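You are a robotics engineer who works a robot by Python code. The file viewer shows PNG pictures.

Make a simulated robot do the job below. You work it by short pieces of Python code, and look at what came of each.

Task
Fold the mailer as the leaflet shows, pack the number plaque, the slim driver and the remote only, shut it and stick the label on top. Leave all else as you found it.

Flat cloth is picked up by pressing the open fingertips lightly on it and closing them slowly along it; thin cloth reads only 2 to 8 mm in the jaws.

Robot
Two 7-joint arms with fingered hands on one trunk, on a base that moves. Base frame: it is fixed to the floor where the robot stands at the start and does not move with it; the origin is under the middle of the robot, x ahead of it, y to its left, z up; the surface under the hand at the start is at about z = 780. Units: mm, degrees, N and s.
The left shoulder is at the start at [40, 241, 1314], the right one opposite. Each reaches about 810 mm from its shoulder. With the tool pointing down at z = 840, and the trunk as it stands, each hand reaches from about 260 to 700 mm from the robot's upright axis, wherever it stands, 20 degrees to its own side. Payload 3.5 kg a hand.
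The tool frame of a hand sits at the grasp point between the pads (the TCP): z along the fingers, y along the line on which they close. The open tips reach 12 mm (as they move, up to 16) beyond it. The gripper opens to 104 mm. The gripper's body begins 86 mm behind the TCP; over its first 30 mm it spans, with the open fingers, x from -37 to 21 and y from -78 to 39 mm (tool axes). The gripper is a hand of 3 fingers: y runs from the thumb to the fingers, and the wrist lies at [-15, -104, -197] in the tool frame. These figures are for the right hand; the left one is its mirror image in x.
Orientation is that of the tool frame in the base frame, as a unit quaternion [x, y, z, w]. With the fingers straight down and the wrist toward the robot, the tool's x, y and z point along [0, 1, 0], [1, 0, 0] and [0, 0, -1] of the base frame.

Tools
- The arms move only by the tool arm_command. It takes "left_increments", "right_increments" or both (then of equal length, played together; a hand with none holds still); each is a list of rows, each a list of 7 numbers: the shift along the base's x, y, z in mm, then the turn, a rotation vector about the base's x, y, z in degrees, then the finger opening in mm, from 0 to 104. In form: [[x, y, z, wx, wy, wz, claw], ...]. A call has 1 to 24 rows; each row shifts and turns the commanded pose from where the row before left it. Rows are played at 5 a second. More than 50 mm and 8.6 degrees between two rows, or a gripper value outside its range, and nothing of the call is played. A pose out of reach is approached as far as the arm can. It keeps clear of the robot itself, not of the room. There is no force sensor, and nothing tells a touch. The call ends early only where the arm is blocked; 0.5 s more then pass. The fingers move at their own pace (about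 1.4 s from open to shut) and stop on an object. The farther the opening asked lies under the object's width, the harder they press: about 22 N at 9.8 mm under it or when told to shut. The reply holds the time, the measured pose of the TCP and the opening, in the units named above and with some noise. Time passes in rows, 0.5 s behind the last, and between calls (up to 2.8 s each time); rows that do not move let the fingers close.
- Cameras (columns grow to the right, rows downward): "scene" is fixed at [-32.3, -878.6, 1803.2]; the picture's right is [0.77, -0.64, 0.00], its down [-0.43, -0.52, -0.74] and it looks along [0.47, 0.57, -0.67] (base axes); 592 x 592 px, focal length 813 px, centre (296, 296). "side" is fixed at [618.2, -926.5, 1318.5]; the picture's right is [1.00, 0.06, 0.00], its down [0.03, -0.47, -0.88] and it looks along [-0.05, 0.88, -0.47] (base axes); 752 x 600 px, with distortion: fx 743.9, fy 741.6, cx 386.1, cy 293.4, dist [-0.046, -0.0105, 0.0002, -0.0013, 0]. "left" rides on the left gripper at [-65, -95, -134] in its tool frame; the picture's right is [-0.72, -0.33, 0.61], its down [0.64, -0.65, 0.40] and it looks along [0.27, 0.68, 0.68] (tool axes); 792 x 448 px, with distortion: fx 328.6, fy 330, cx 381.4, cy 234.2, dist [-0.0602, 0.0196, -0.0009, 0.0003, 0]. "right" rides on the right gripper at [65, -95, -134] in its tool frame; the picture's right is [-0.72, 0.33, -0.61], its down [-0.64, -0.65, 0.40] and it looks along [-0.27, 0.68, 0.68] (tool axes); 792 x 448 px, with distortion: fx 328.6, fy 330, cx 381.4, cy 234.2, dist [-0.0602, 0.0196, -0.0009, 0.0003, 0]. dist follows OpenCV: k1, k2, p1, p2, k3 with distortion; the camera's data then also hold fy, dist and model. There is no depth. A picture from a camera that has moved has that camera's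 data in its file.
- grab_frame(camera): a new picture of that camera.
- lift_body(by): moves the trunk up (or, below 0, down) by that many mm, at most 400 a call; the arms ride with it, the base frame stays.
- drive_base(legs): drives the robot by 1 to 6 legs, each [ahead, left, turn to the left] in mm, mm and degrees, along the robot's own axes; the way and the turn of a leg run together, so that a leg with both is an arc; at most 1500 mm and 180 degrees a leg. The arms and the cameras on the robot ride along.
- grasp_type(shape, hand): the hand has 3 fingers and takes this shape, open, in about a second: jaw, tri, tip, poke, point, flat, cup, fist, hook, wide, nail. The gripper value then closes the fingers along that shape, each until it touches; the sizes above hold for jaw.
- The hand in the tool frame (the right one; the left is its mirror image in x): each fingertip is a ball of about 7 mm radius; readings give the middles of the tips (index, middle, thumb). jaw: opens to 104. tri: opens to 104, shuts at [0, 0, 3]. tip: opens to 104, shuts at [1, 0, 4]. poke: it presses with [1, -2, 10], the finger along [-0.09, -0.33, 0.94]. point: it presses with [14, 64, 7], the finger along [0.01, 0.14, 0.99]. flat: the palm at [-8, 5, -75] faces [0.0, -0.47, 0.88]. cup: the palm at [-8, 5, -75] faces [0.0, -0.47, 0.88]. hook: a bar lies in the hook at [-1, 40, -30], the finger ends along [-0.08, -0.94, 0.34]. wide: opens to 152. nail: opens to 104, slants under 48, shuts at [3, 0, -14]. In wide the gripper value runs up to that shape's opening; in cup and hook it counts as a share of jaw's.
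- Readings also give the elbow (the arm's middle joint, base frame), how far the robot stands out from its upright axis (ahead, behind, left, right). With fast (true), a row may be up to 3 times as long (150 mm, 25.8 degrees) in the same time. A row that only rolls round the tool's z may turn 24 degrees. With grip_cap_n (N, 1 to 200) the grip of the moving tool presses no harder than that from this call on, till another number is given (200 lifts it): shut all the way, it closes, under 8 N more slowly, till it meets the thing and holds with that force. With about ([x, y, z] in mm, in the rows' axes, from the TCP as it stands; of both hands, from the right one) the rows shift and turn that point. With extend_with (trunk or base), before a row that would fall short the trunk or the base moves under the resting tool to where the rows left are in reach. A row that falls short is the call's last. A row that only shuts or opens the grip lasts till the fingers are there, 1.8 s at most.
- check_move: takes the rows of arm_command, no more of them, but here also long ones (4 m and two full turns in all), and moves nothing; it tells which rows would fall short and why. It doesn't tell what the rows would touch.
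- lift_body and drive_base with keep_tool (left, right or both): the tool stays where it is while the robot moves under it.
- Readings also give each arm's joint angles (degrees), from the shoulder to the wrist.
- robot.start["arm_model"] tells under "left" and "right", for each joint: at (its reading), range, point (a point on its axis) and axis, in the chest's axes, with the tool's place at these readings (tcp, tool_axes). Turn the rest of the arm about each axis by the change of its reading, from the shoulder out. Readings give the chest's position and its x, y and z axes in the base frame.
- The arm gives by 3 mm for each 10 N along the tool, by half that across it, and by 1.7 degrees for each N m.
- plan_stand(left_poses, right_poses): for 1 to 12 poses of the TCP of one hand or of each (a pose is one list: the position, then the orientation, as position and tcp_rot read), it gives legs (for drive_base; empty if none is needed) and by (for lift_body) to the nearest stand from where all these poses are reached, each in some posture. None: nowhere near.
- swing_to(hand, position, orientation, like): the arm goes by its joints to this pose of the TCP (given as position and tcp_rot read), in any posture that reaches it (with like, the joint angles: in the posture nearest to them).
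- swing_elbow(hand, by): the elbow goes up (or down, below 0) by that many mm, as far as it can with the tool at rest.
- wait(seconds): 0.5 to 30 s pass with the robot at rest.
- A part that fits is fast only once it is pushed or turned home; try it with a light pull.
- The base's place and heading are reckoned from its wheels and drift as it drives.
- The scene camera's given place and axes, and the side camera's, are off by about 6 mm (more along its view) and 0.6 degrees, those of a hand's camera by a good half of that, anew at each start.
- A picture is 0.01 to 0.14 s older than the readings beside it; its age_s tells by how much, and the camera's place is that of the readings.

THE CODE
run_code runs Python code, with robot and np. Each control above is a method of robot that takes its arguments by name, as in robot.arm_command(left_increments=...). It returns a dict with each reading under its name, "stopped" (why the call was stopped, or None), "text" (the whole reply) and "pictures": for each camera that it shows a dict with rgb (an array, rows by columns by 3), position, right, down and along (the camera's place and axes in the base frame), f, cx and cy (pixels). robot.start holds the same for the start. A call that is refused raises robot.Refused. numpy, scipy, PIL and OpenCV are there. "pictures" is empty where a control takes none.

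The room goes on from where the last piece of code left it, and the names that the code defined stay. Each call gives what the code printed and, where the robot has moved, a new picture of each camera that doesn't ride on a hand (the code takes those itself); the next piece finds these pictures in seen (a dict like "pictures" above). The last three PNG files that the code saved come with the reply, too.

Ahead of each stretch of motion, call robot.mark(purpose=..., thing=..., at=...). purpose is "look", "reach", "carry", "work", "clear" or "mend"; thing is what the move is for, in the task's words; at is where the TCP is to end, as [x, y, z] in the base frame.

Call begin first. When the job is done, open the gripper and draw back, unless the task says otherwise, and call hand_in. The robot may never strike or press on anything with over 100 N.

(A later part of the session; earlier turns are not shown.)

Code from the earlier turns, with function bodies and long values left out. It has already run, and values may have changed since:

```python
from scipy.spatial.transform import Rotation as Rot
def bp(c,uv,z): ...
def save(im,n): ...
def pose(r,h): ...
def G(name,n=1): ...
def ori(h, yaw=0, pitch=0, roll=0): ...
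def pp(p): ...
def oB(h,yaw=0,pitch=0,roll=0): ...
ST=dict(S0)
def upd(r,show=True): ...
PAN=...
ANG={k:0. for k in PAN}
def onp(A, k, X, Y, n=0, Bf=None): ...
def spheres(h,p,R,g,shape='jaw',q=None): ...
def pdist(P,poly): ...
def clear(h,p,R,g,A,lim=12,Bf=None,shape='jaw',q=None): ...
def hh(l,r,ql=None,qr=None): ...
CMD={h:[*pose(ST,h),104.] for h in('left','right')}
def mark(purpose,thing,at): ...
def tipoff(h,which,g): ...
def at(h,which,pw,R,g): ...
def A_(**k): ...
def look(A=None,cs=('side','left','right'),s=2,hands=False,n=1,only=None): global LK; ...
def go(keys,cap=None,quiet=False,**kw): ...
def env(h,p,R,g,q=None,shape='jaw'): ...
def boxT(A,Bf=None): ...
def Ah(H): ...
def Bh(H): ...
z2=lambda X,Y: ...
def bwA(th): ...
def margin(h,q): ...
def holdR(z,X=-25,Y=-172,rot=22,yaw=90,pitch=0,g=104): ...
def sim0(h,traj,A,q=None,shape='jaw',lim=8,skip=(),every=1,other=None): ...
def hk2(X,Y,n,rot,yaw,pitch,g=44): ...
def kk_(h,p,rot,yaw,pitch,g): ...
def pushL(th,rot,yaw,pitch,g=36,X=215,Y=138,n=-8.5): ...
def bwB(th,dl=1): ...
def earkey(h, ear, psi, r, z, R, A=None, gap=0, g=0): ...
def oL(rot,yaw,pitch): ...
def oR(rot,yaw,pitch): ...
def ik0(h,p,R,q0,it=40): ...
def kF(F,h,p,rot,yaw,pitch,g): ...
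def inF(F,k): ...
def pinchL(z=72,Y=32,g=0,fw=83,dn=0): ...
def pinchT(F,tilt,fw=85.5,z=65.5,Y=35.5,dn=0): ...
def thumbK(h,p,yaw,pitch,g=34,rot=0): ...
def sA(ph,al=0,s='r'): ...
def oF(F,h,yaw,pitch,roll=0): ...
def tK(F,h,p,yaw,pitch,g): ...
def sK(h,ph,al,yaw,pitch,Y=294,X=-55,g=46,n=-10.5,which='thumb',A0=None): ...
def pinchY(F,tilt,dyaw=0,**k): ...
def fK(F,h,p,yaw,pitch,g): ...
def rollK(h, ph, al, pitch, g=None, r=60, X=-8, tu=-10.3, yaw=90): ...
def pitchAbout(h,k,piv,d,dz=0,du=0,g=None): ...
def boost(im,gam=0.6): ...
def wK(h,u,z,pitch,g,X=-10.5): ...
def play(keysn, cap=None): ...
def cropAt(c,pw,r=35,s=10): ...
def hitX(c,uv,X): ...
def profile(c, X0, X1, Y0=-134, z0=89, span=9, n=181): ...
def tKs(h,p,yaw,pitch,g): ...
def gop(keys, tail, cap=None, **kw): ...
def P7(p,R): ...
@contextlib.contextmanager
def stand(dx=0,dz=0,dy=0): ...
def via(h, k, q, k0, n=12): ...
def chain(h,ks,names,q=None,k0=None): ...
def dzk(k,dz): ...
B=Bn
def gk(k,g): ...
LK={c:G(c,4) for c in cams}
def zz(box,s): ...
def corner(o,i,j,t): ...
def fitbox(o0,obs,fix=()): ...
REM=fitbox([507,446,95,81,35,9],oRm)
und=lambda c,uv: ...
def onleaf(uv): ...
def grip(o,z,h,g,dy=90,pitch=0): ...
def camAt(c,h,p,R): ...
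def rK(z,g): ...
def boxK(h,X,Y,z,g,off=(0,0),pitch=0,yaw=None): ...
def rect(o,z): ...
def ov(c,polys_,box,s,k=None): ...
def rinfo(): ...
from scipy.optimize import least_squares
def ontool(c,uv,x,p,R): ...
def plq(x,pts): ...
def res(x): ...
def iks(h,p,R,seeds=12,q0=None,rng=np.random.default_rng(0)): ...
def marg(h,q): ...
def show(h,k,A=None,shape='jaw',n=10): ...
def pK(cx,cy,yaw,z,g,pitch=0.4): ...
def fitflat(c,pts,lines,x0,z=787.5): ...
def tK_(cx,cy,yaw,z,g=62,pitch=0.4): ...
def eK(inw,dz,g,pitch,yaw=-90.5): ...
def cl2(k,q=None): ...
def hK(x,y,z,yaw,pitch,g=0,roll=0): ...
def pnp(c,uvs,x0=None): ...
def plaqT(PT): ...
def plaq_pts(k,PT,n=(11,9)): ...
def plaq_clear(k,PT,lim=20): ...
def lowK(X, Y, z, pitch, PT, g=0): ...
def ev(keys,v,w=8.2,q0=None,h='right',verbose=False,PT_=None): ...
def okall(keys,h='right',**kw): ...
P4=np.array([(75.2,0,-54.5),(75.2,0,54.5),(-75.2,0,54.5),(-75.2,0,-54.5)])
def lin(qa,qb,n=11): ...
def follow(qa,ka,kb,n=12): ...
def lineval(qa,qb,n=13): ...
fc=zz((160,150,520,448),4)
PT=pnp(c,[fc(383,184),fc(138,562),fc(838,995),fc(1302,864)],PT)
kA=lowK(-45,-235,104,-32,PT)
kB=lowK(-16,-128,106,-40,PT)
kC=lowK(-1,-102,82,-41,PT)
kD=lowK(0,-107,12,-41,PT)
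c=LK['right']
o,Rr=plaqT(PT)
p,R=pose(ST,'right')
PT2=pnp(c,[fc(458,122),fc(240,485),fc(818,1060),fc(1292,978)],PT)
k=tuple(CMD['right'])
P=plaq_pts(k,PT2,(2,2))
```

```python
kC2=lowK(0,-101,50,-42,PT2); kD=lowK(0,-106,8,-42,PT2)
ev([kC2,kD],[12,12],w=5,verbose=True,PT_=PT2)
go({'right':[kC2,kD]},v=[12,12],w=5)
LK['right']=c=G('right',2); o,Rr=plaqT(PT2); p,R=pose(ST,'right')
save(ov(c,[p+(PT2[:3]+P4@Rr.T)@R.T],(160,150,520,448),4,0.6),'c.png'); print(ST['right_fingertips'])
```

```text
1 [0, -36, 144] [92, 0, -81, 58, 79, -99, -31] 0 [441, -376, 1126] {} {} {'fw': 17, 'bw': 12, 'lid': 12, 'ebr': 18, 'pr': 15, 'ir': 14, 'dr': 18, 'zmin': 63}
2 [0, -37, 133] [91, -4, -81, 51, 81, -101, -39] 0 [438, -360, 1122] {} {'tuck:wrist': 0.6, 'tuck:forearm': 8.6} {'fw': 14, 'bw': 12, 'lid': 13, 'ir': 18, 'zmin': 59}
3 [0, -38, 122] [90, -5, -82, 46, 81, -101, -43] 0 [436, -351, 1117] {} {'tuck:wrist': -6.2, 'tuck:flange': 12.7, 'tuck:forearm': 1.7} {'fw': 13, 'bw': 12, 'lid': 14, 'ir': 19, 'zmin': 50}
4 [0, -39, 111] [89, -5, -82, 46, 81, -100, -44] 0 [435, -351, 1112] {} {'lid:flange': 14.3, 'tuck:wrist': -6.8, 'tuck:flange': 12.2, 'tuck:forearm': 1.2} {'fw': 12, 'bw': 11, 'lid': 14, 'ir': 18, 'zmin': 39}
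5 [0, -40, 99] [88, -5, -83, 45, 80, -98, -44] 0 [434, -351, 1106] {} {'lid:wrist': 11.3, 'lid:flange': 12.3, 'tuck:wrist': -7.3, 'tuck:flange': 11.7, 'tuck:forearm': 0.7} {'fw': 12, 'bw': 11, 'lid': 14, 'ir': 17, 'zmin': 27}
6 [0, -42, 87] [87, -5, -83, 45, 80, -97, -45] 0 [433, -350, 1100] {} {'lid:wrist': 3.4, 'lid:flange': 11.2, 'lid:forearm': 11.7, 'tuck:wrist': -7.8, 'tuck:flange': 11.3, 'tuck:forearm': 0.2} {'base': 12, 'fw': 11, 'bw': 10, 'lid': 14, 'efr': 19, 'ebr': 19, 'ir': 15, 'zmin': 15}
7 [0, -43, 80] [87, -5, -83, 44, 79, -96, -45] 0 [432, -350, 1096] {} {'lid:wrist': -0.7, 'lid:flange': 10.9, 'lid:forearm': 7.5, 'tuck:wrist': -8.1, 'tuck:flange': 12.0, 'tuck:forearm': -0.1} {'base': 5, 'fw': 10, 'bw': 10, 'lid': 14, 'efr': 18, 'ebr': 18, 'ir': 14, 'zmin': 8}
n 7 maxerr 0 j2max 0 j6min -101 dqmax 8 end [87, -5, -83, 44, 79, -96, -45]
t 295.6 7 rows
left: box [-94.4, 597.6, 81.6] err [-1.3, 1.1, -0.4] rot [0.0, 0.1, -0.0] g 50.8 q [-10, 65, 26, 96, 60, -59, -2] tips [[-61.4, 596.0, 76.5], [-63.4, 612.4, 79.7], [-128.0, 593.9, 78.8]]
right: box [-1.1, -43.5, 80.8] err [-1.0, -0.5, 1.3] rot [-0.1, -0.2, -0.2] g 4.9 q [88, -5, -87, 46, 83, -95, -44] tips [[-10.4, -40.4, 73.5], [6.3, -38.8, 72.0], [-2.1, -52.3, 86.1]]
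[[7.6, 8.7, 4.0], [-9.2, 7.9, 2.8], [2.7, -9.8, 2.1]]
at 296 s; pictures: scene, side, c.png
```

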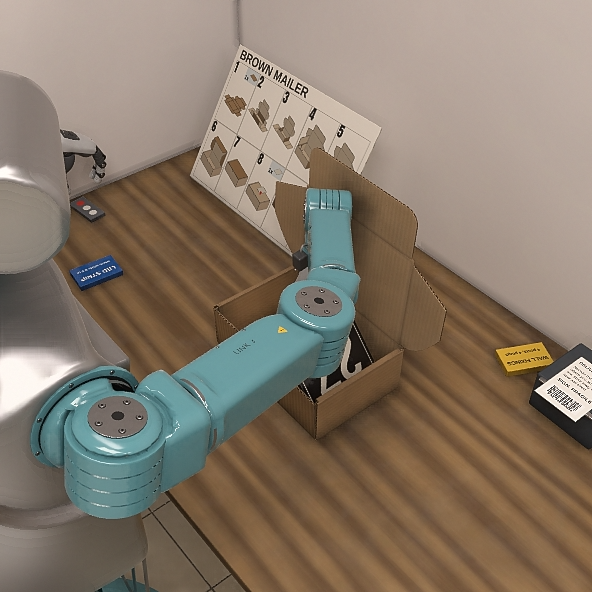

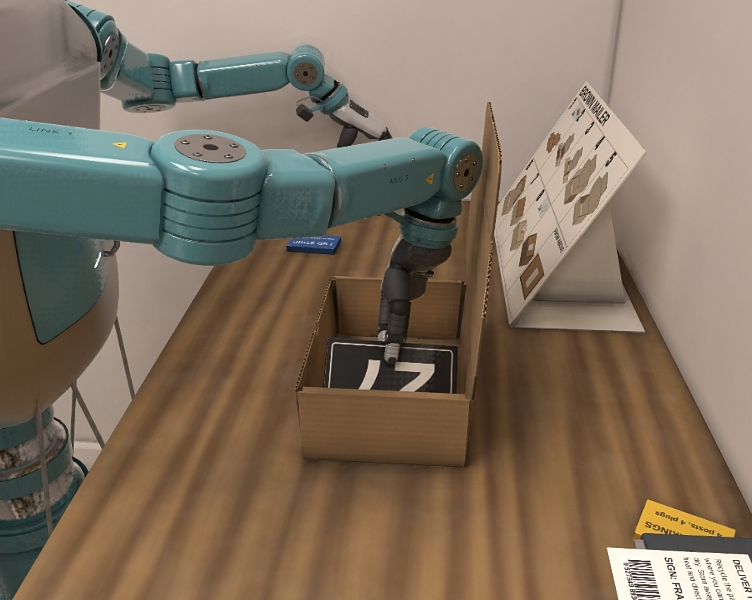

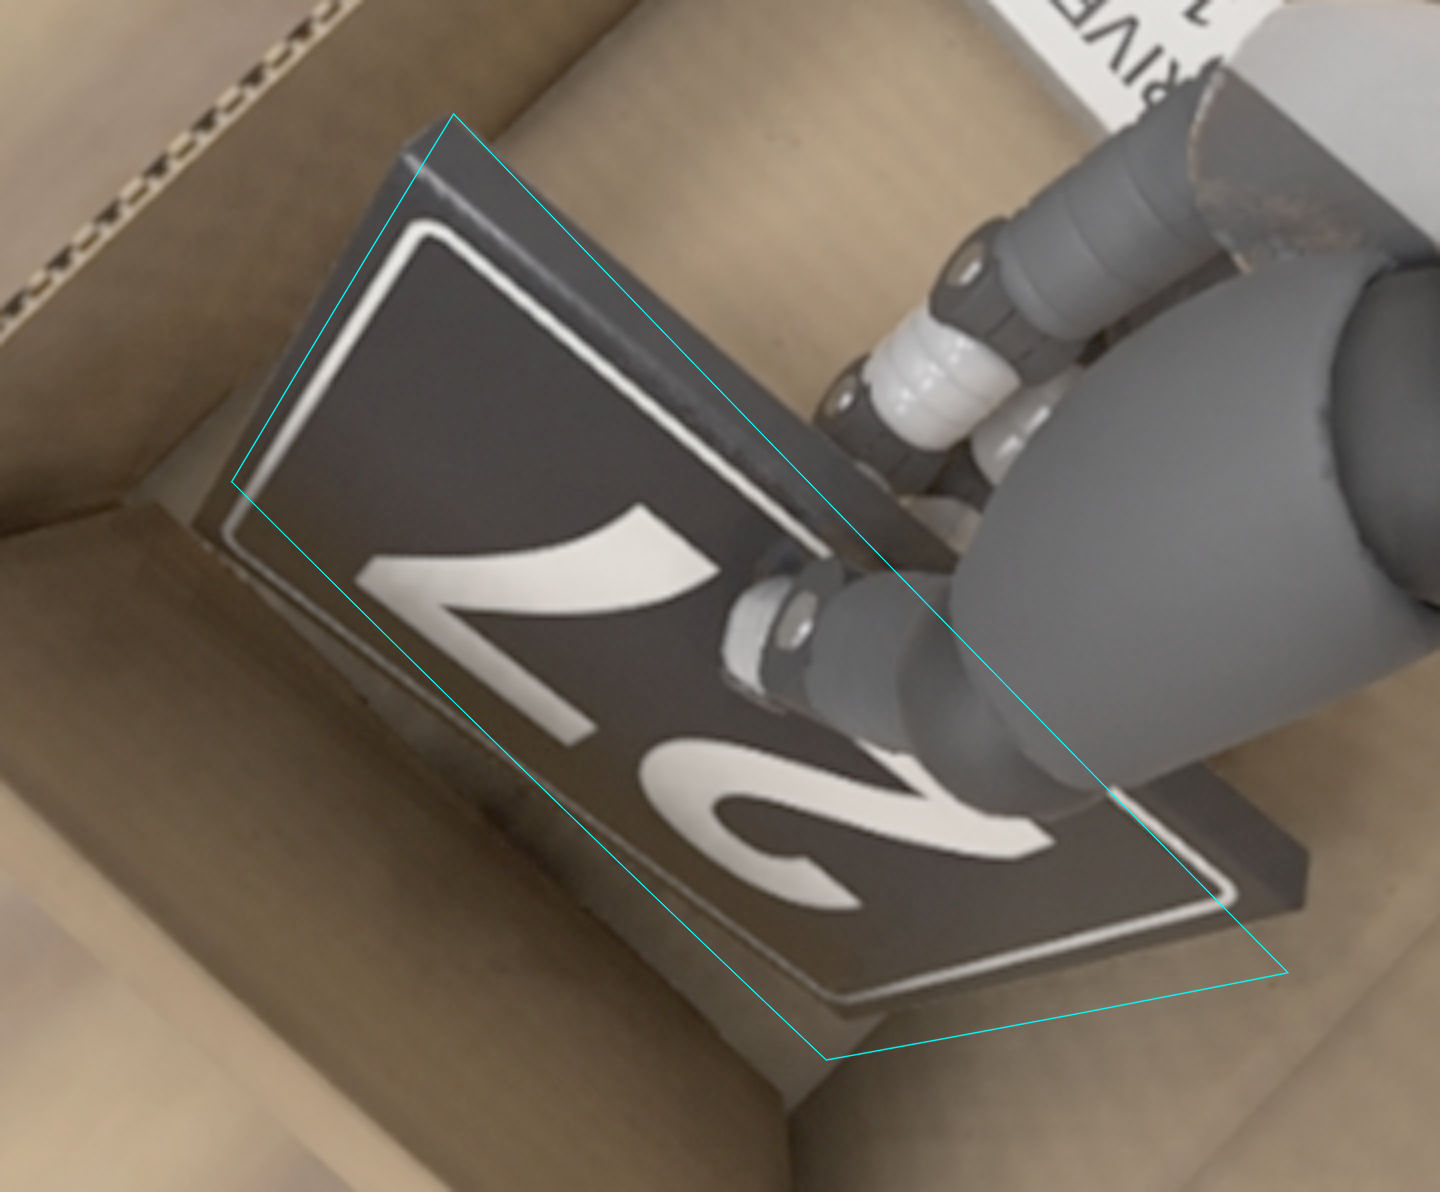

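```python
PT3=pnp(c,[fc(402,150),fc(192,525),fc(845,1022),fc(1305,908)],PT)
k=(*pose(ST,'right'),0); P=plaq_pts(k,PT3,(2,2)); print(pp(B.l(P))); print(plaq_clear(k,PT3))
kE=lowK(0,-106,3.5,-42,PT); print(pp(B.l(kE[0])),pp(np.degrees(Rot.from_matrix(kE[1]@CMD['right'][1].T).as_rotvec())))
```

```text
in tool [-4.2, -1.6, 40.5, 3.1, -4.1, 3.8] res [0.2, -0.0, -0.5, -0.2, 0.9, 0.1, -0.5, 0.1]
corners tool [[74.4, 6.3, -8.2], [66.8, 0.1, 100.3], [-82.9, -9.5, 89.3], [-75.3, -3.3, -19.2]] 
world [[509.1, -208.5, 875.6], [508.9, -285.5, 798.5], [658.5, -274.4, 787.0], [658.6, -197.3, 864.1]]
[[73.8, -29.1, 86.7], [-75.6, -42.5, 98.2], [74.7, -106.1, 9.5], [-74.7, -119.5, 21.1], [72.9, -23.8, 81.4], [-76.5, -37.2, 92.9], [73.8, -100.9, 4.3], [-75.6, -114.2, 15.8]]
{'base': 1, 'fw': 10, 'bw': 11, 'lid': 15, 'efr': 10, 'ebr': 17, 'sr': 13, 'ir': 6, 'zmin': 4}
[0.8, -38.6, 70.7] [-0.4, -10.3, -8.0]
at 296 s; pictures: none, as the robot has not moved
```

```python
PTm=PT3.copy(); PTm[5]=0.5; PTm[4]=-3.5
kE=lowK(0,-104,3.3,-42,PTm); Rl=kE[1]; e0=B.l(kE[0])-[0,-104,3.3]; print(pp(e0)); r0=np.hypot(e0[1],e0[2]); a0=np.degrees(np.arctan2(e0[2],e0[1])); print(r0,a0)
def layK(a,dp=0,g=0): 
    R=Rot.from_rotvec(-np.radians(dp)*Rl[:,0]).as_matrix()@Rl
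    return (B.w([e0[0],-104+r0*np.cos(np.radians(a)),3.3+r0*np.sin(np.radians(a))]),R,g)
keys=[kE,layK(34),layK(22,1),layK(12,3)]
print('pitch end',np.degrees(np.arcsin(keys[-1][1][2,1])))
ev(keys,[10,10,10,8],w=5,verbose=True)
```

```text
[-0.2, 64.3, 70.6]
95.45374855768354 47.66441208911192
pitch end -38.99287912782393
1 [0, -43, 79] [88, -3, -87, 50, 82, -94, -39] 0 [436, -363, 1100] {} {'lid:wrist': 6.5, 'lid:forearm': 14.7, 'tuck:wrist': -0.4, 'tuck:forearm': 7.5} 
2 [0, -41, 76] [88, -1, -88, 55, 80, -92, -32] 0 [437, -372, 1099] {} {'tuck:wrist': 9.6} 
3 [0, -39, 72] [88, -1, -88, 55, 79, -91, -30] 0 [437, -371, 1097] {} {'tuck:wrist': 11.7} 
4 [0, -32, 66] [87, -3, -88, 53, 79, -90, -31] 0 [435, -363, 1094] {} {'lid:wrist': 13.7, 'tuck:wrist': 11.5} 
5 [0, -26, 58] [87, -4, -89, 50, 78, -89, -32] 0 [433, -354, 1091] {} {'lid:wrist': 11.9, 'tuck:wrist': 11.1} 
6 [0, -21, 50] [86, -6, -89, 48, 78, -88, -32] 0 [431, -347, 1087] {} {'lid:wrist': 10.8, 'tuck:wrist': 10.8} 
7 [0, -17, 42] [85, -7, -89, 46, 78, -87, -33] 0 [429, -342, 1083] {} {'lid:wrist': 10.5, 'tuck:wrist': 10.7} 
8 [0, -14, 34] [84, -7, -89, 45, 78, -86, -34] 0 [427, -340, 1079] {} {'lid:wrist': 10.3, 'tuck:wrist': 11.3} 
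9 [0, -11, 27] [84, -7, -89, 45, 78, -85, -34] 0 [426, -340, 1076] {} {'base:index': 9.6, 'base:middle': 8.7, 'lid:wrist': 10.1, 'tuck:wrist': 12.4, 'table:index': 12.6, 'table:middle': 11.7} 
10 [0, -11, 23] [83, -7, -89, 45, 78, -84, -34] 0 [426, -341, 1074] {} {'base:thumb': 14.6, 'base:index': 5.6, 'base:middle': 4.8, 'lid:wrist': 10.0, 'tuck:wrist': 13.3, 'table:index': 8.6, 'table:middle': 7.8} 
n 10 maxerr 0 j2max -1 j6min -94 dqmax 7 end [83, -7, -89, 45, 78, -84, -34]
at 296 s; pictures: none, as the robot has not moved
```

```python
go({'right':keys},v=[10,10,10,8],w=5); print(ST['right_fingertips'])
look(ANG,('side','right'),n=2,only=('base',))
save(ov(LK['right'],[],(160,100,560,448),3,0.6),'b.png')
```

```text
t 298.0 10 rows
left: box [-94.5, 596.9, 83.5] err [-1.5, 0.4, 1.5] rot [0.0, 0.1, -0.0] g 50.8 q [-10, 65, 26, 96, 60, -59, -2] tips [[-61.6, 595.3, 78.4], [-63.6, 611.7, 81.6], [-128.1, 593.2, 80.7]]
right: box [-0.1, -10.5, 26.9] err [0.1, 0.1, 3.8] rot [-1.8, -0.6, -0.4] g 6.8 q [84, -9, -90, 42, 77, -84, -34] tips [[-11.3, -5.1, 16.5], [8.9, -5.9, 17.4], [-0.5, -20.7, 33.5]]
[[11.0, 10.8, 5.0], [-9.1, 9.8, 3.6], [0.2, -12.0, 1.7]]
at 298 s; pictures: scene, side, a.png, b.png
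```

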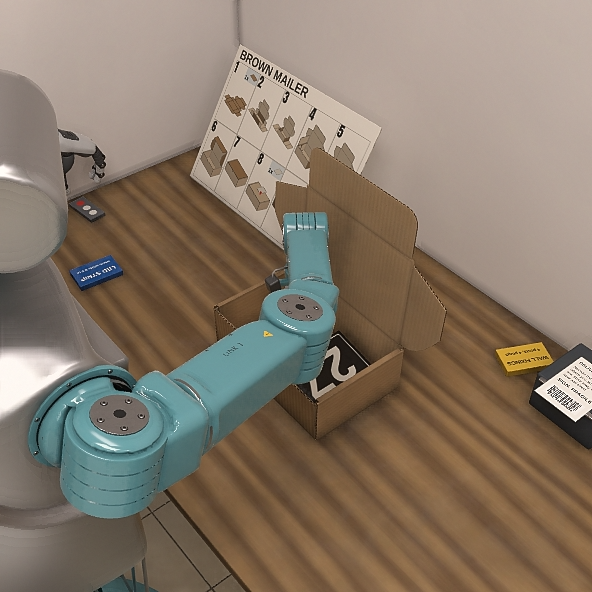

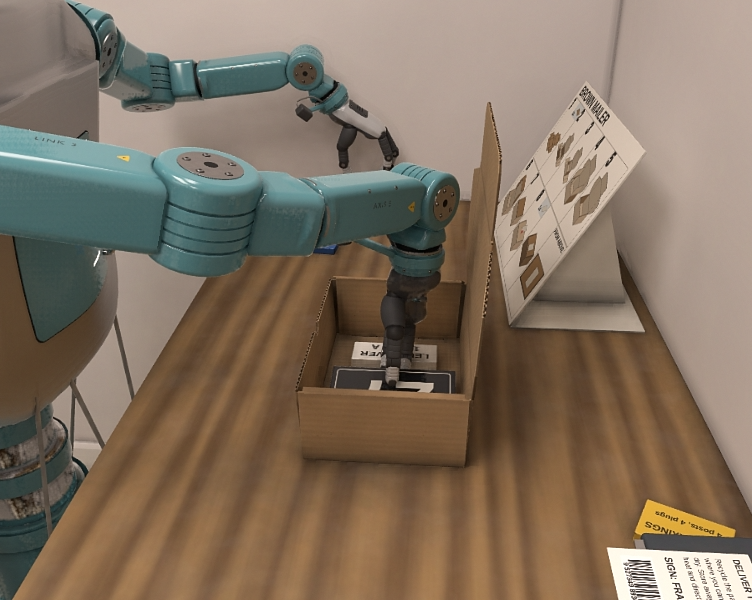

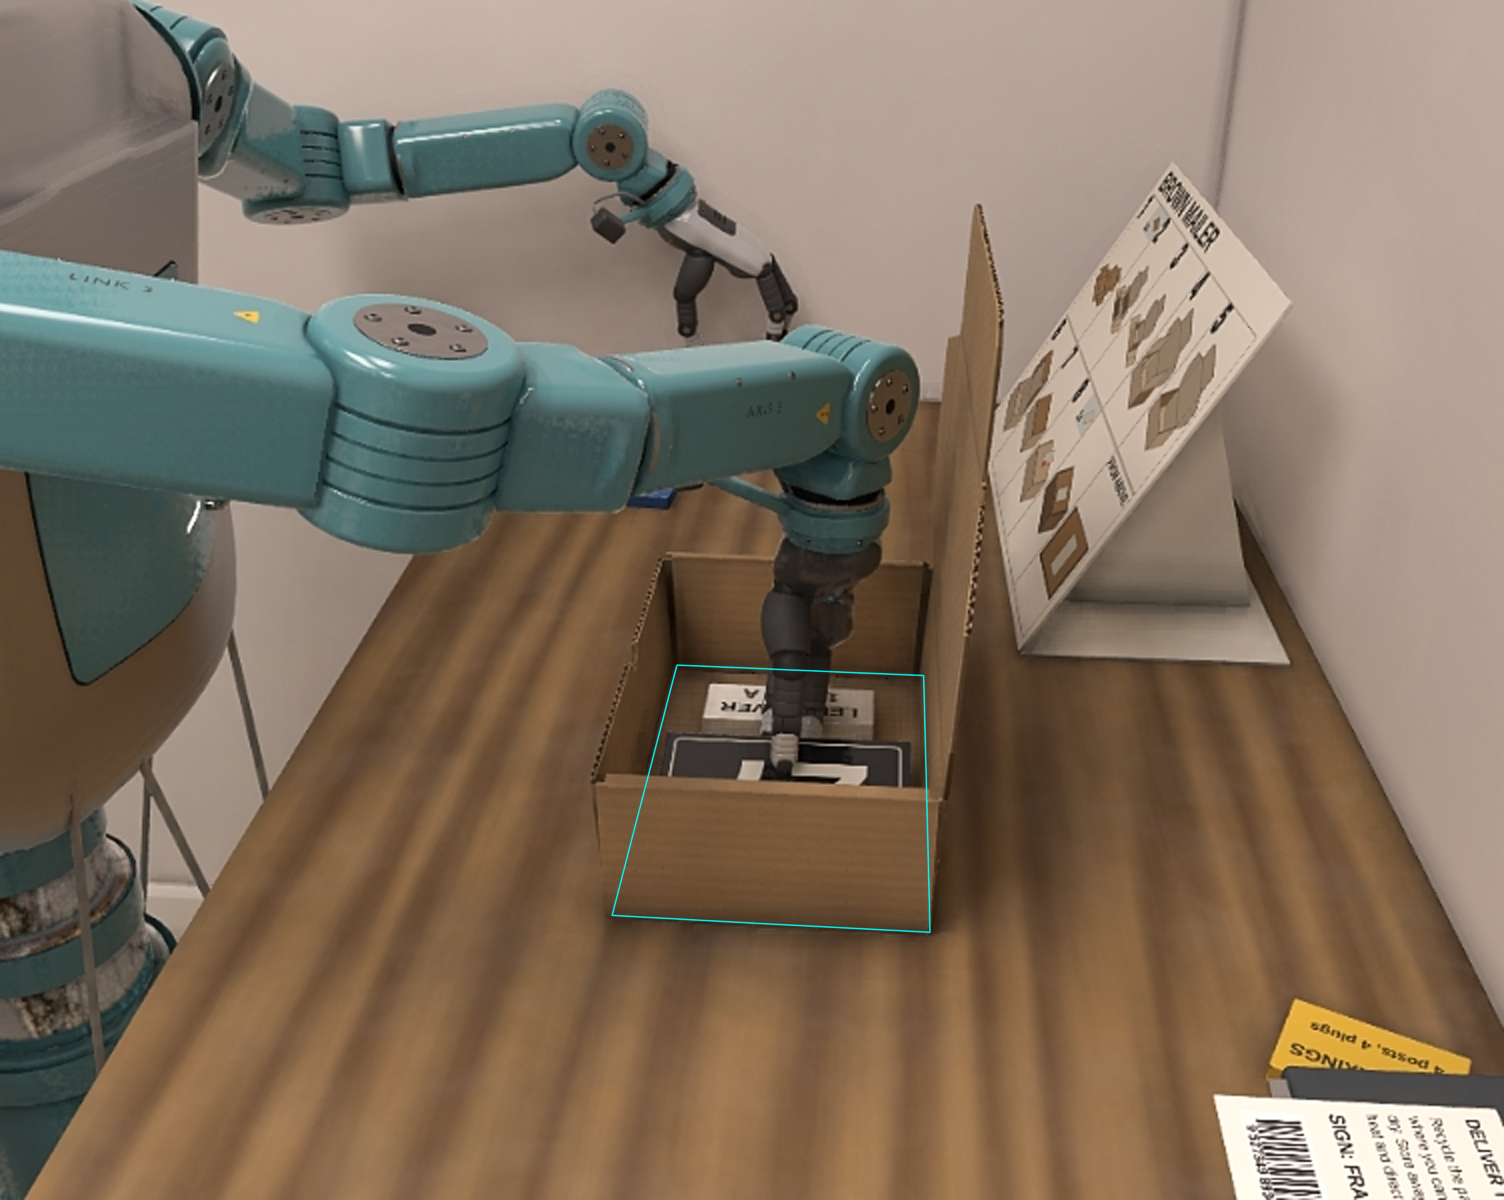

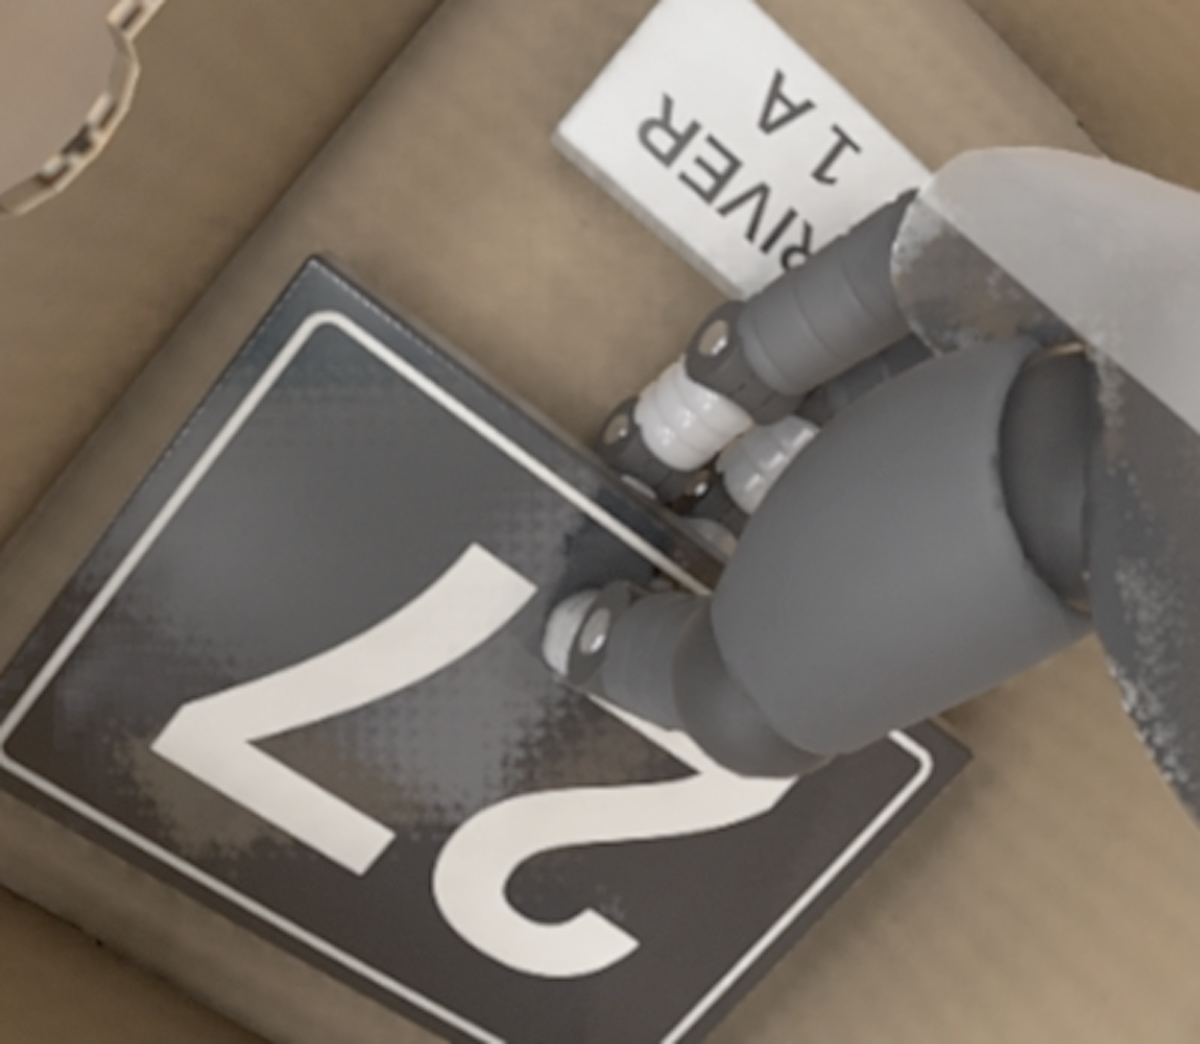

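```python
def fK_(X,Y,z,pitch,g): return at('right','fingers',B.w([X,Y,z]),oB('right',90,pitch,0),g)
keys=[fK_(-1,0,13.5,-29,24),fK_(-1,9,13,-19,48),fK_(-1,21,14,-12,62),fK_(-2,26,40,-8,62)]
ev(keys,[8,8,8,16],w=6,verbose=True)
mark('clear','number plaque',keys[-1][0])
go({'right':keys},v=[8,8,8,16],w=6,gs=12)
LK['right']=G('right',2); save(ov(LK['right'],[],(0,0,792,448),2,0.6),'b.png')
```

```text
1 [-2, -12, 24] [83, -3, -89, 52, 78, -81, -33] 0 [427, -363, 1075] {} {'base:index': 4.8, 'base:middle': 4.3, 'table:index': 7.8, 'table:middle': 7.3} 
2 [-3, -14, 26] [82, 4, -87, 61, 78, -77, -31] 0 [429, -396, 1070] {} {'base:index': 3.6, 'base:middle': 3.4, 'table:index': 6.6, 'table:middle': 6.4} 
3 [-4, -17, 27] [81, 9, -85, 67, 79, -74, -32] 0 [427, -422, 1065] {} {'base:index': 2.8, 'base:middle': 2.5, 'table:index': 5.8, 'table:middle': 5.5} 
4 [-3, -19, 27] [79, 13, -82, 70, 80, -70, -34] 0 [422, -444, 1057] {} {'base:index': 3.2, 'base:middle': 2.8, 'table:index': 6.2, 'table:middle': 5.8} 
5 [-3, -16, 26] [76, 16, -80, 72, 82, -66, -37] 0 [417, -460, 1048] {} {'base:index': 4.1, 'base:middle': 3.5, 'table:index': 7.1, 'table:middle': 6.5} 
6 [-4, -13, 36] [76, 17, -78, 74, 84, -65, -38] 0 [414, -468, 1047] {} {} 
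7 [-5, -11, 49] [77, 18, -77, 76, 85, -66, -37] 0 [415, -472, 1052] {} {} 
n 7 maxerr 0 j2max 18 j6min -81 dqmax 10 end [77, 18, -77, 76, 85, -66, -37]
t 300.0 8 rows
left: box [-93.5, 597.0, 82.5] err [-0.5, 0.4, 0.5] rot [0.0, 0.1, -0.0] g 50.8 q [-10, 65, 26, 96, 60, -59, -2] tips [[-60.6, 595.3, 77.4], [-62.6, 611.7, 80.6], [-127.1, 593.2, 79.7]]
right: box [-3.3, -11.2, 48.6] err [1.2, -0.1, -0.6] rot [-0.1, 0.1, 0.0] g 62.0 q [77, 18, -78, 76, 85, -66, -37] tips [[-9.4, 26.4, 39.6], [7.2, 25.9, 40.1], [-3.6, -50.0, 51.2]]
at 300 s; pictures: scene, side, b.png
```

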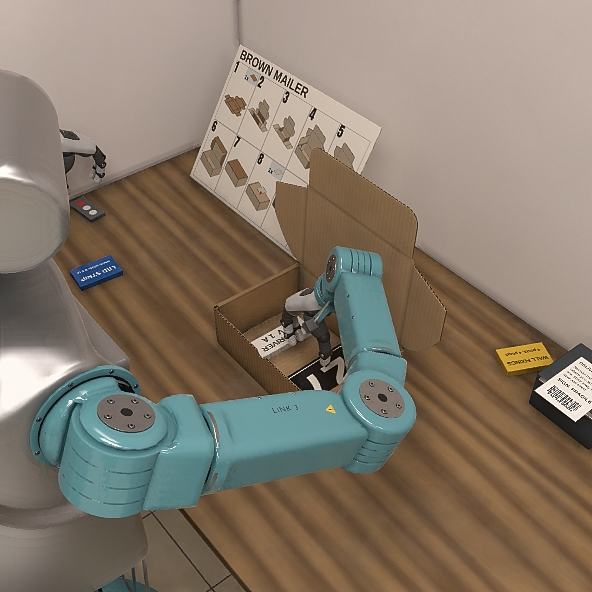

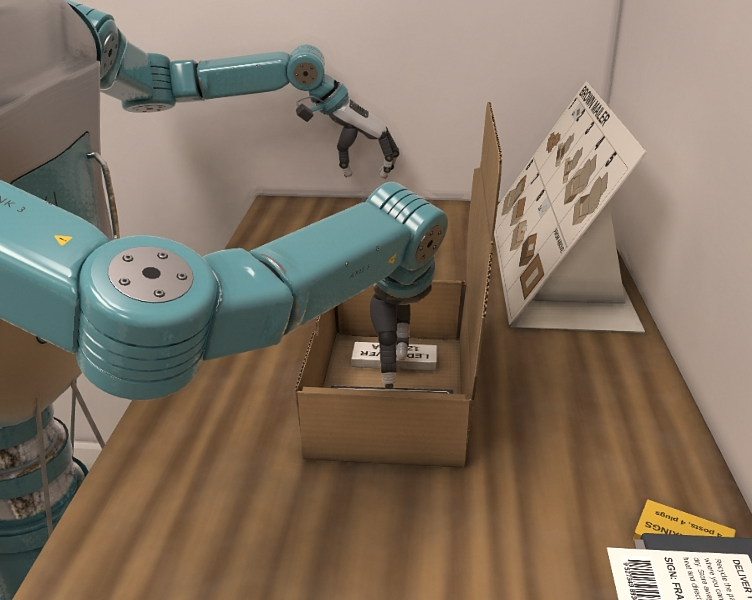

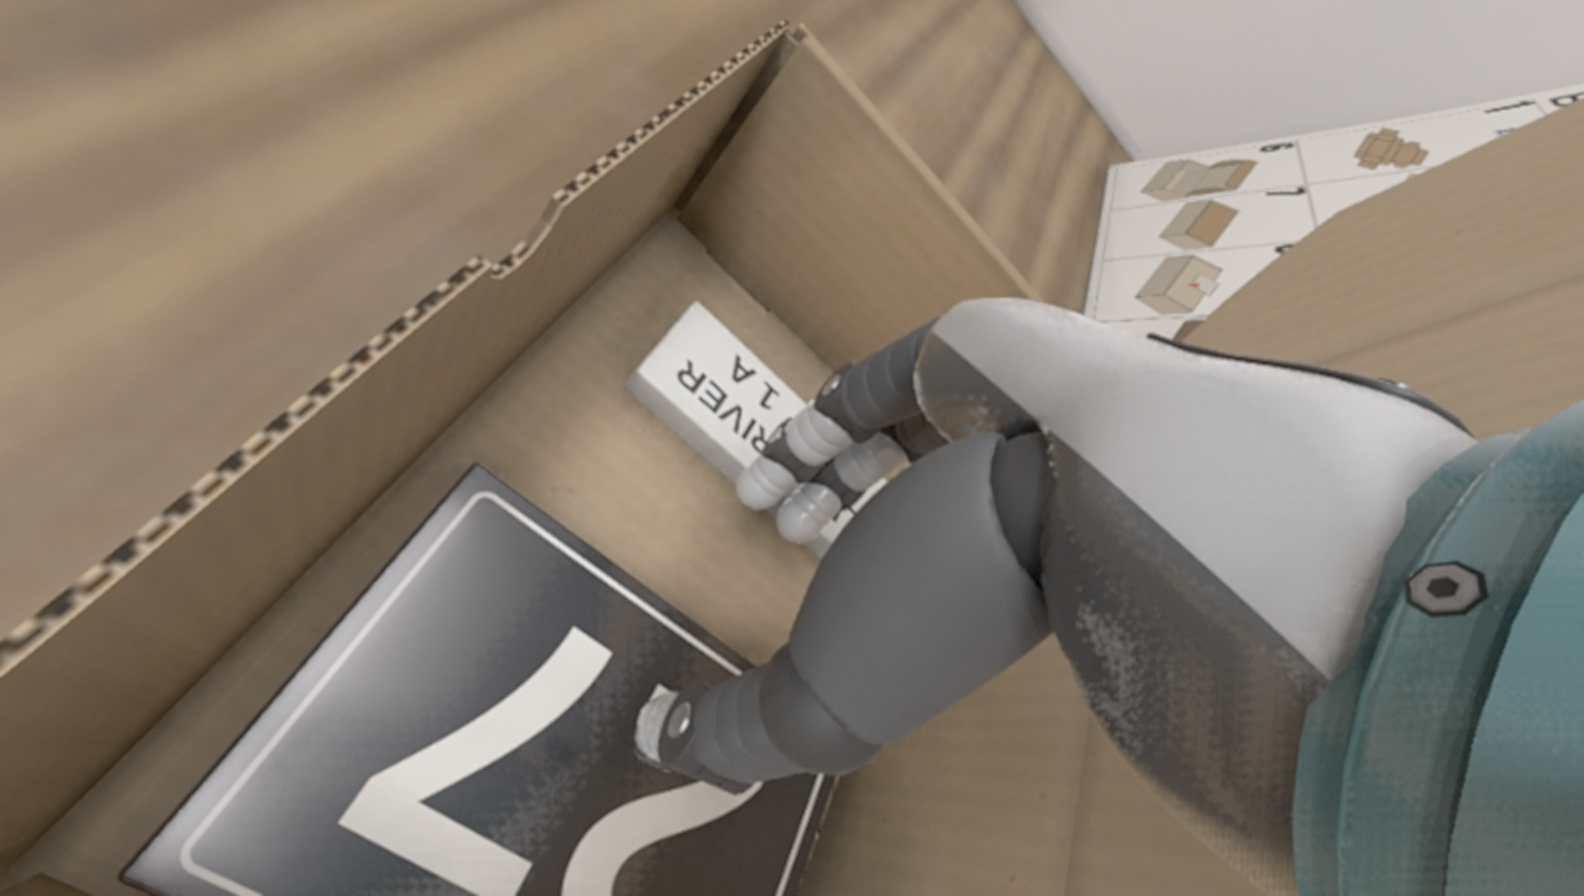

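```python
c=LK['right']
print(pp(B.l(bp(c,np.array([z2(475,462),z2(122,878),z2(838,778)]),790.5))))
print(pp(B.l(bp(c,np.array([z2(697,301),z2(634,369)]),794))))
import types
names=[n for n,v in globals().items() if isinstance(v,types.FunctionType)]
print(names)
print(ANG); print({k:v[:3] for k,v in PAN.items() if k in('lid','tuck','dr','dl','bw','fw')}); print({k:np.round(v[3]).astype(int).tolist() for k,v in PAN.items() if k in('lid','tuck','dr','dl','bw','fw')})
```

```text
[[-76.7, -10.4, 10.5], [-72.5, -119.9, 10.5], [76.1, -20.7, 10.5]]
[[-58.4, 90.1, 14.0], [-59.9, 47.7, 14.0]]
['up', 'camK', 'camR', 'proj', 'ray', 'bp', 'tri', 'top', 'save', 'grab', 'zz', 'sA', 'sB', 'sC', 'cA', 'cC', 'h2', 'pose', 'tips', 'crop', 'least_squares', 'adj', 'cpx', 'res', 'cal', 'G', 'topB', 'planeview', 'rv', 'm', 'chest', 'fk', 'ik', 'ori', 'pq', 'pp', 'oB', 'upd', 'M4', 'hinge', 'mir', 'boxT', 'onp', 'polys', 'caps', 'spheres', 'pdist', 'clear', 'hh', 'draw', 'mkrows', 'state', 'chk', 'go', 'mark', 'tipoff', 'at', 'chestd', 'A_', 'hold', 'fwkey', 'drawbox', 'sim', '_fw', 'holdL', 'hd', 'look', 'postures', 'dots', 'vcam', 'Z', 'az', 'isect', 'upright', 'boxd', 'env', 'sync', 'rel', 'fit', 'livepose', 'live', 'fwk', 'ok', 'onplane', '_caps_jaw', 'nth', 's8', 'r6', 'sind', 'cosd', 'tilted', 'RYb', 'bwA', 'hook', 'liftL', 'f', 'Ah', 'Bh', 'z2', 'bwB', 'pushL', 'margin', 'ik0', 'holdR', 'sim0', 'hk2', 'kk_', 'earkey', 'oL', 'oR', 'kF', 'inF', 'pinchL', 'pinchT', 'thumbK', 'oF', 'tK', 'sK', 'pinchY', 'fK', 'rollK', 'pitchAbout', 'cl2', 'boost', 'wK', 'play', 'cropAt', 'hitX', 'profile', 'find_peaks', 'tKs', 'gop', 'P7', 'plq', 'stand', 'via', 'chain', 'dzk', 'gk', 'corner', 'fitbox', 'und', 'onleaf', 'grip', 'f1', 'f2', 'camAt', 'rK', 'boxK', 'rect', 'ov', 'rinfo', 'ontool', 'f4', 'iks',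 'marg', 'show', 'pK', 'fitflat', 'tK_', 'fa', 'fb', 'eK', 'hK', 'pnp', 'plaqT', 'plaq_pts', 'plaq_clear', 'lowK', 'ev', 'okall', 'lin', 'follow', 'lineval', 'fc', 'layK', 'fK_']
{'base': 0, 'fw': np.float64(86.18013538125211), 'bw': np.float64(87.51344057600129), 'lid': 0, 'tuck': 0.0, 'efl': 90, 'ebl': 90, 'sl': 90, 'pl': 86, 'il': 94, 'dl': np.float64(3.2936017464661496), 'efr': 90, 'ebr': 90, 'sr': 90, 'pr': 86, 'ir': 94, 'dr': 7, 'dz': 0, 'rx': 0}
{'fw': ('base', (-86.5, 0), (0, 1, 0)), 'bw': ('base', (86.5, 0), (0, -1, 0)), 'lid': ('bw', (174.5, 0), (0, -1, 0)), 'tuck': ('lid', (344.5, 0), (0, -1, 0)), 'dl': ('lid', (0, 122), (1, 0, 0)), 'dr': ('lid', (0, -122), (-1, 0, 0))}
{'fw': [[-86, -130], [-86, 130], [-176, 130], [-176, -130]], 'bw': [[86, -130], [86, 130], [174, 130], [174, -130]], 'lid': [[174, -122], [174, 122], [344, 122], [344, -122]], 'tuck': [[344, -118], [344, 118], [405, 118], [419, 112], [425, 98], [425, -98], [419, -112], [405, -118]], 'dl': [[177, 122], [178, 135], [186, 152], [200, 167], [250, 202], [310, 202], [338, 122]], 'dr': [[177, -122], [178, -135], [186, -152], [200, -167], [250, -202], [310, -202], [338, -122]]}
at 300 s; pictures: none, as the robot has not moved
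```

```python
def dustK(h,th,rt,rf,pitch,roll,Xf=290,nt=9.5,nf=9.5,A=None):
    s=-1 if h=='right' else 1; nm='dr' if h=='right' else 'dl'; A=dict(A or ANG); A[nm]=th
    T=onp(A,nm,Xf,s*(122+rt),-nt); F=onp(A,'lid',Xf,s*(122-rf),nf); d=F-T; L=np.hypot(d[0],d[1]); yaw=np.degrees(np.arctan2(d[1],d[0]))
    # solve yaw and opening so that the tips land on T and F in plan
    def res(x):
        R=ori(h,x[0],pitch,s*roll); return (R@(tipoff(h,'fingers',x[1])-tipoff(h,'thumb',x[1])))[:2]-d[:2]
    x=least_squares(res,[yaw,L-15]).x; R=ori(h,x[0],pitch,s*roll)
    return (T-R@tipoff(h,'thumb',x[1]),R,float(x[1])),x[0]
sched=[(0,66,22,25,20,272),(25,66,22,25,18,274),(50,64,25,26,13,277),(75,62,30,27,8,280),(100,60,36,28,3,283),(120,58,40,29,0,285),(132,58,42,30,0,285)]
for h in('right','left'):
    q=np.array([80,25,-70,50,80,-60,-60.]) if h=='right' else np.array([80,25,-70,50,80,-60,-60.])
    for th,rt,rf,pit,ro,Xf in sched:
        k,yaw=dustK(h,th,rt,rf,pit,ro,Xf); q,e=ik0(h,k[0],k[1],q,it=100); A=A_(dr=th,dl=th)
        print(h,th,np.round(B.l(k[0])).astype(int).tolist(),'yaw',round(yaw),'g',round(k[2]),np.round(q).astype(int).tolist(),round(e),env(h,*k,q=q),clear(h,*k,A,lim=6,q=q))
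```

```text
right 0 [92, -145, 208] yaw 94 g 83 [75, 35, -48, 64, 117, -75, -89] 0 {} {'lid:middle': -5.5, 'tuck:middle': 4.8, 'dr:thumb': -10.7}
right 25 [78, -144, 211] yaw 76 g 80 [70, 46, -51, 88, 107, -54, -63] 0 {} {'lid:middle': -5.4, 'tuck:middle': 4.3, 'dr:thumb': -10.7}
right 50 [66, -134, 215] yaw 60 g 74 [71, 51, -57, 102, 88, -40, -29] 0 {} {'lid:middle': -4.8, 'tuck:middle': 1.7, 'dr:thumb': -6.6}
right 75 [59, -119, 218] yaw 46 g 67 [69, 51, -57, 112, 60, -42, 8] 0 {} {'lid:middle': -3.8, 'tuck:middle': 0.1, 'dr:thumb': -0.4}
right 100 [58, -103, 219] yaw 34 g 55 [65, 46, -54, 117, 40, -51, 31] 0 {} {'lid:middle': -2.7, 'tuck:middle': -0.6, 'dr:thumb': -0.3}
right 120 [61, -91, 218] yaw 25 g 41 [63, 40, -53, 119, 27, -61, 44] 0 {} {'lid:index': 5.8, 'lid:middle': -3.0, 'tuck:middle': -1.6, 'dr:thumb': -0.3}
right 132 [64, -84, 216] yaw 17 g 32 [61, 35, -53, 120, 16, -70, 51] 0 {} {'lid:index': 4.5, 'lid:middle': -2.6, 'tuck:middle': -1.9, 'dr:thumb': -0.3}
left 0 [92, 145, 208] yaw -96 g 83 [77, 30, -49, 59, 117, -77, -91] 0 {} {'lid:middle': -5.5, 'tuck:middle': 4.8, 'dl:thumb': -10.7}
left 25 [78, 144, 211] yaw -78 g 80 [71, 42, -51, 84, 107, -55, -65] 0 {} {'lid:middle': -5.4, 'tuck:middle': 4.3, 'dl:thumb': -10.7}
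left 50 [66, 134, 215] yaw -62 g 74 [72, 48, -57, 99, 89, -42, -32] 0 {} {'lid:middle': -4.8, 'tuck:middle': 1.7, 'dl:thumb': -6.6}
left 75 [59, 119, 218] yaw -48 g 67 [71, 48, -58, 109, 62, -41, 5] 0 {} {'lid:middle': -3.8, 'tuck:middle': 0.1, 'dl:thumb': -0.4}
left 100 [58, 103, 219] yaw -36 g 55 [67, 43, -55, 114, 41, -51, 29] 0 {} {'lid:middle': -2.7, 'tuck:middle': -0.6, 'dl:thumb': -0.3}
left 120 [61, 91, 218] yaw -27 g 41 [64, 38, -54, 116, 28, -59, 42] 0 {} {'lid:index': 5.8, 'lid:middle': -3.0, 'tuck:middle': -1.6, 'dl:thumb': -0.3}
left 132 [64, 84, 216] yaw -19 g 32 [62, 33, -54, 117, 17, -68, 49] 0 {} {'lid:index': 4.5, 'lid:middle': -2.6, 'tuck:middle': -1.9, 'dl:thumb': -0.3}
at 300 s; pictures: none, as the robot has not moved
```

```python
def sdist(h,k,A,panel,names,side):
    # signed clearance of the named parts on one side of a panel (side +1 inner, -1 outer)
    N,P,Rr=spheres(h,*k); T=boxT(A)[panel]; Pl=(P-T[:3,3])@T[:3,:3]; m=np.isin(N,names); Pl=Pl[m]; r=Rr[m]
    Q=Pl.copy(); Q[:,2]=1.5; out=pdist(Q,PAN[panel][3])+1.5; n=(Pl[:,2]-1.5)*side
    d=np.where(out<1e-6,n,np.hypot(out,np.maximum(n,0)))-1.5-r; return d.min()
def dustS(h,th,rt,rf,pit,ro,Xf,gt=0,gf=0,A0=None):
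    nm='dr' if h=='right' else 'dl'; A=dict(A0 or ANG); A[nm]=th; nt=nf=10
    for i in range(8):
        k,yaw=dustK(h,th,rt,rf,pit,ro,Xf,nt,nf,A0)
        nt+=gt-sdist(h,k,A,nm,['thumb'],-1); nf+=gf-sdist(h,k,A,'lid',['index','middle'],1)
    return k,yaw,nt,nf
sched=[(5,62,22,22,13,284),(25,62,22,22,10,285),(50,61,25,24,6,287),(75,60,30,26,3,288),(100,59,36,28,0,289),(120,58,40,30,0,290),(132,58,42,31,0,290)]
for h in('right','left'):
    q=np.array([80,25,-70,50,80,-60,-60.])
    for th,rt,rf,pit,ro,Xf in sched:
        k,yaw,nt,nf=dustS(h,th,rt,rf,pit,ro,Xf); q,e=ik0(h,k[0],k[1],q,it=100); A=A_(dr=th,dl=th)
        print(h,th,np.round(B.l(k[0])).astype(int).tolist(),'yaw',round(yaw),'g',round(k[2]),'nt,nf',round(nt),round(nf),np.round(q).astype(int).tolist(),round(e),env(h,*k,q=q),clear(h,*k,A,lim=8,q=q))
kl=dustS('left',*sched[-1])[0]; kr=dustS('right',*sched[-1])[0]; print(hh(kl,kr))
```

```text
right 5 [92, -144, 218] yaw 103 g 81 nt,nf 17 15 [85, 25, -52, 43, 117, -91, -93] 0 {} {'lid:middle': -0.0, 'tuck:middle': 4.6, 'dr:thumb': 0.0}
right 25 [79, -143, 219] yaw 89 g 76 nt,nf 15 16 [78, 36, -51, 68, 114, -74, -72] 0 {} {'lid:middle': 0.0, 'tuck:middle': 4.1, 'dr:thumb': 0.0}
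right 50 [66, -134, 223] yaw 70 g 68 nt,nf 10 15 [73, 46, -53, 90, 104, -54, -44] 0 {} {'lid:middle': -0.0, 'tuck:middle': 2.3, 'dr:thumb': 0.0}
right 75 [59, -120, 224] yaw 53 g 61 nt,nf 10 14 [73, 51, -59, 105, 81, -41, -9] 0 {} {'lid:middle': -0.0, 'tuck:middle': 1.2, 'dr:thumb': 0.0}
right 100 [57, -104, 224] yaw 39 g 51 nt,nf 10 14 [69, 49, -57, 114, 51, -44, 26] 0 {} {'lid:middle': -0.0, 'tuck:middle': 0.7, 'dr:thumb': 0.0}
right 120 [60, -91, 223] yaw 27 g 38 nt,nf 10 13 [65, 43, -55, 119, 29, -57, 45] 0 {} {'lid:middle': -0.0, 'tuck:middle': 0.9, 'dr:thumb': 0.0}
right 132 [63, -85, 221] yaw 19 g 30 nt,nf 10 12 [63, 37, -55, 120, 17, -67, 52] 0 {} {'lid:index': 7.4, 'lid:middle': -0.0, 'tuck:middle': 0.7, 'dr:thumb': 0.0}
left 5 [92, 144, 218] yaw -105 g 81 nt,nf 17 15 [88, 20, -52, 34, 116, -94, -97] 0 {} {'lid:middle': -0.0, 'tuck:middle': 4.6, 'dl:thumb': 0.0}
left 25 [79, 143, 219] yaw -90 g 76 nt,nf 15 16 [79, 32, -51, 64, 114, -76, -74] 0 {} {'lid:middle': 0.0, 'tuck:middle': 4.1, 'dl:thumb': 0.0}
left 50 [66, 134, 223] yaw -71 g 68 nt,nf 10 15 [74, 42, -53, 87, 105, -56, -46] 0 {} {'lid:middle': -0.0, 'tuck:middle': 2.3, 'dl:thumb': 0.0}
left 75 [59, 120, 224] yaw -55 g 61 nt,nf 10 14 [74, 47, -59, 102, 83, -42, -12] 0 {} {'lid:middle': -0.0, 'tuck:middle': 1.2, 'dl:thumb': 0.0}
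left 100 [57, 104, 224] yaw -41 g 51 nt,nf 10 14 [70, 46, -58, 111, 53, -44, 23] 0 {} {'lid:middle': -0.0, 'tuck:middle': 0.7, 'dl:thumb': 0.0}
left 120 [60, 91, 223] yaw -29 g 38 nt,nf 10 13 [66, 40, -56, 117, 30, -56, 42] 0 {} {'lid:middle': -0.0, 'tuck:middle': 0.9, 'dl:thumb': 0.0}
left 132 [63, 85, 221] yaw -20 g 30 nt,nf 10 12 [64, 35, -56, 118, 18, -66, 51] 0 {} {'lid:index': 7.4, 'lid:middle': -0.0, 'tuck:middle': 0.7, 'dl:thumb': 0.0}
(110.0, 'cam', 'cam')
at 300 s; pictures: none, as the robot has not moved
```

```python
def sh(k,d,g=None): return (k[0]+B.R@np.array(d,float),k[1],k[2] if g is None else g)
s0r=dustS('right',7,62,22,22,13,284,gt=6,gf=5)[0]
Wr=sh(s0r,[-42,-40,0])
keys=[(B.w([-2,-22,125]),oB('right',92,-2,0),66),(B.w([15,-95,190]),oB('right',100,10,-6),76),Wr]
ev(keys,[32,36,36],verbose=True)
mark('clear','number plaque',Wr[0]); go({'right':keys},v=[32,36,36])
r=upd(robot.grasp_type(shape='nail',hand='left')); CMD['left'][2]=104; print(ST['left_fingertips'],ST['left_gripper_width'])
LK['left']=c=G('left',3); save(ov(c,[rect(REM,786.5)],(340,200,560,420),5,0.7),'a.png'); print(REM)
```

```text
1 [-4, -12, 69] [78, 20, -76, 79, 87, -67, -36] 0 [418, -479, 1058] {} {} 
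2 [-3, -16, 101] [80, 22, -74, 81, 90, -69, -37] 0 [418, -490, 1069] {} {} 
3 [-2, -23, 128] [81, 24, -71, 82, 93, -70, -39] 0 [417, -501, 1076] {} {} 
4 [2, -43, 155] [81, 28, -67, 84, 98, -71, -45] 0 [411, -521, 1081] {} {} 
5 [9, -73, 178] [81, 33, -63, 84, 104, -73, -54] 0 [400, -545, 1083] {} {} 
6 [17, -103, 194] [80, 36, -59, 81, 110, -76, -64] 0 [391, -560, 1083] {} {} 
7 [28, -133, 206] [79, 37, -56, 75, 115, -81, -74] 0 [387, -568, 1084] {} {} 
8 [41, -165, 216] [80, 37, -53, 65, 120, -89, -85] 0 [388, -567, 1088] {} {} 
9 [49, -185, 219] [81, 35, -52, 57, 122, -94, -92] 0 [393, -561, 1093] {} {} 
n 9 maxerr 0 j2max 37 j6min -94 dqmax 11 end [81, 35, -52, 57, 122, -94, -92]
t 302.3 9 rows
left: box [-93.5, 597.1, 82.3] err [-0.5, 0.5, 0.3] rot [0.0, 0.1, -0.0] g 50.8 q [-10, 65, 26, 96, 60, -59, -2] tips [[-60.6, 595.4, 77.2], [-62.6, 611.8, 80.4], [-127.1, 593.3, 79.5]]
right: box [50.3, -183.6, 218.6] err [1.2, 1.1, -0.1] rot [0.3, -0.3, 0.0] g 86.8 q [80, 34, -49, 56, 120, -95, -92] tips [[26.2, -141.2, 232.0], [43.1, -136.2, 235.2], [69.9, -225.1, 197.2]]
[[-0.1, 57.8, 1.8], [9.1, -3.0, -43.8], [-0.3, -58.0, 2.5]] 101.9
[507.70566211 449.61739596  95.36863201  80.70389042  35.06252236
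   6.46958246]
at 303 s; pictures: scene, side, a.png
```

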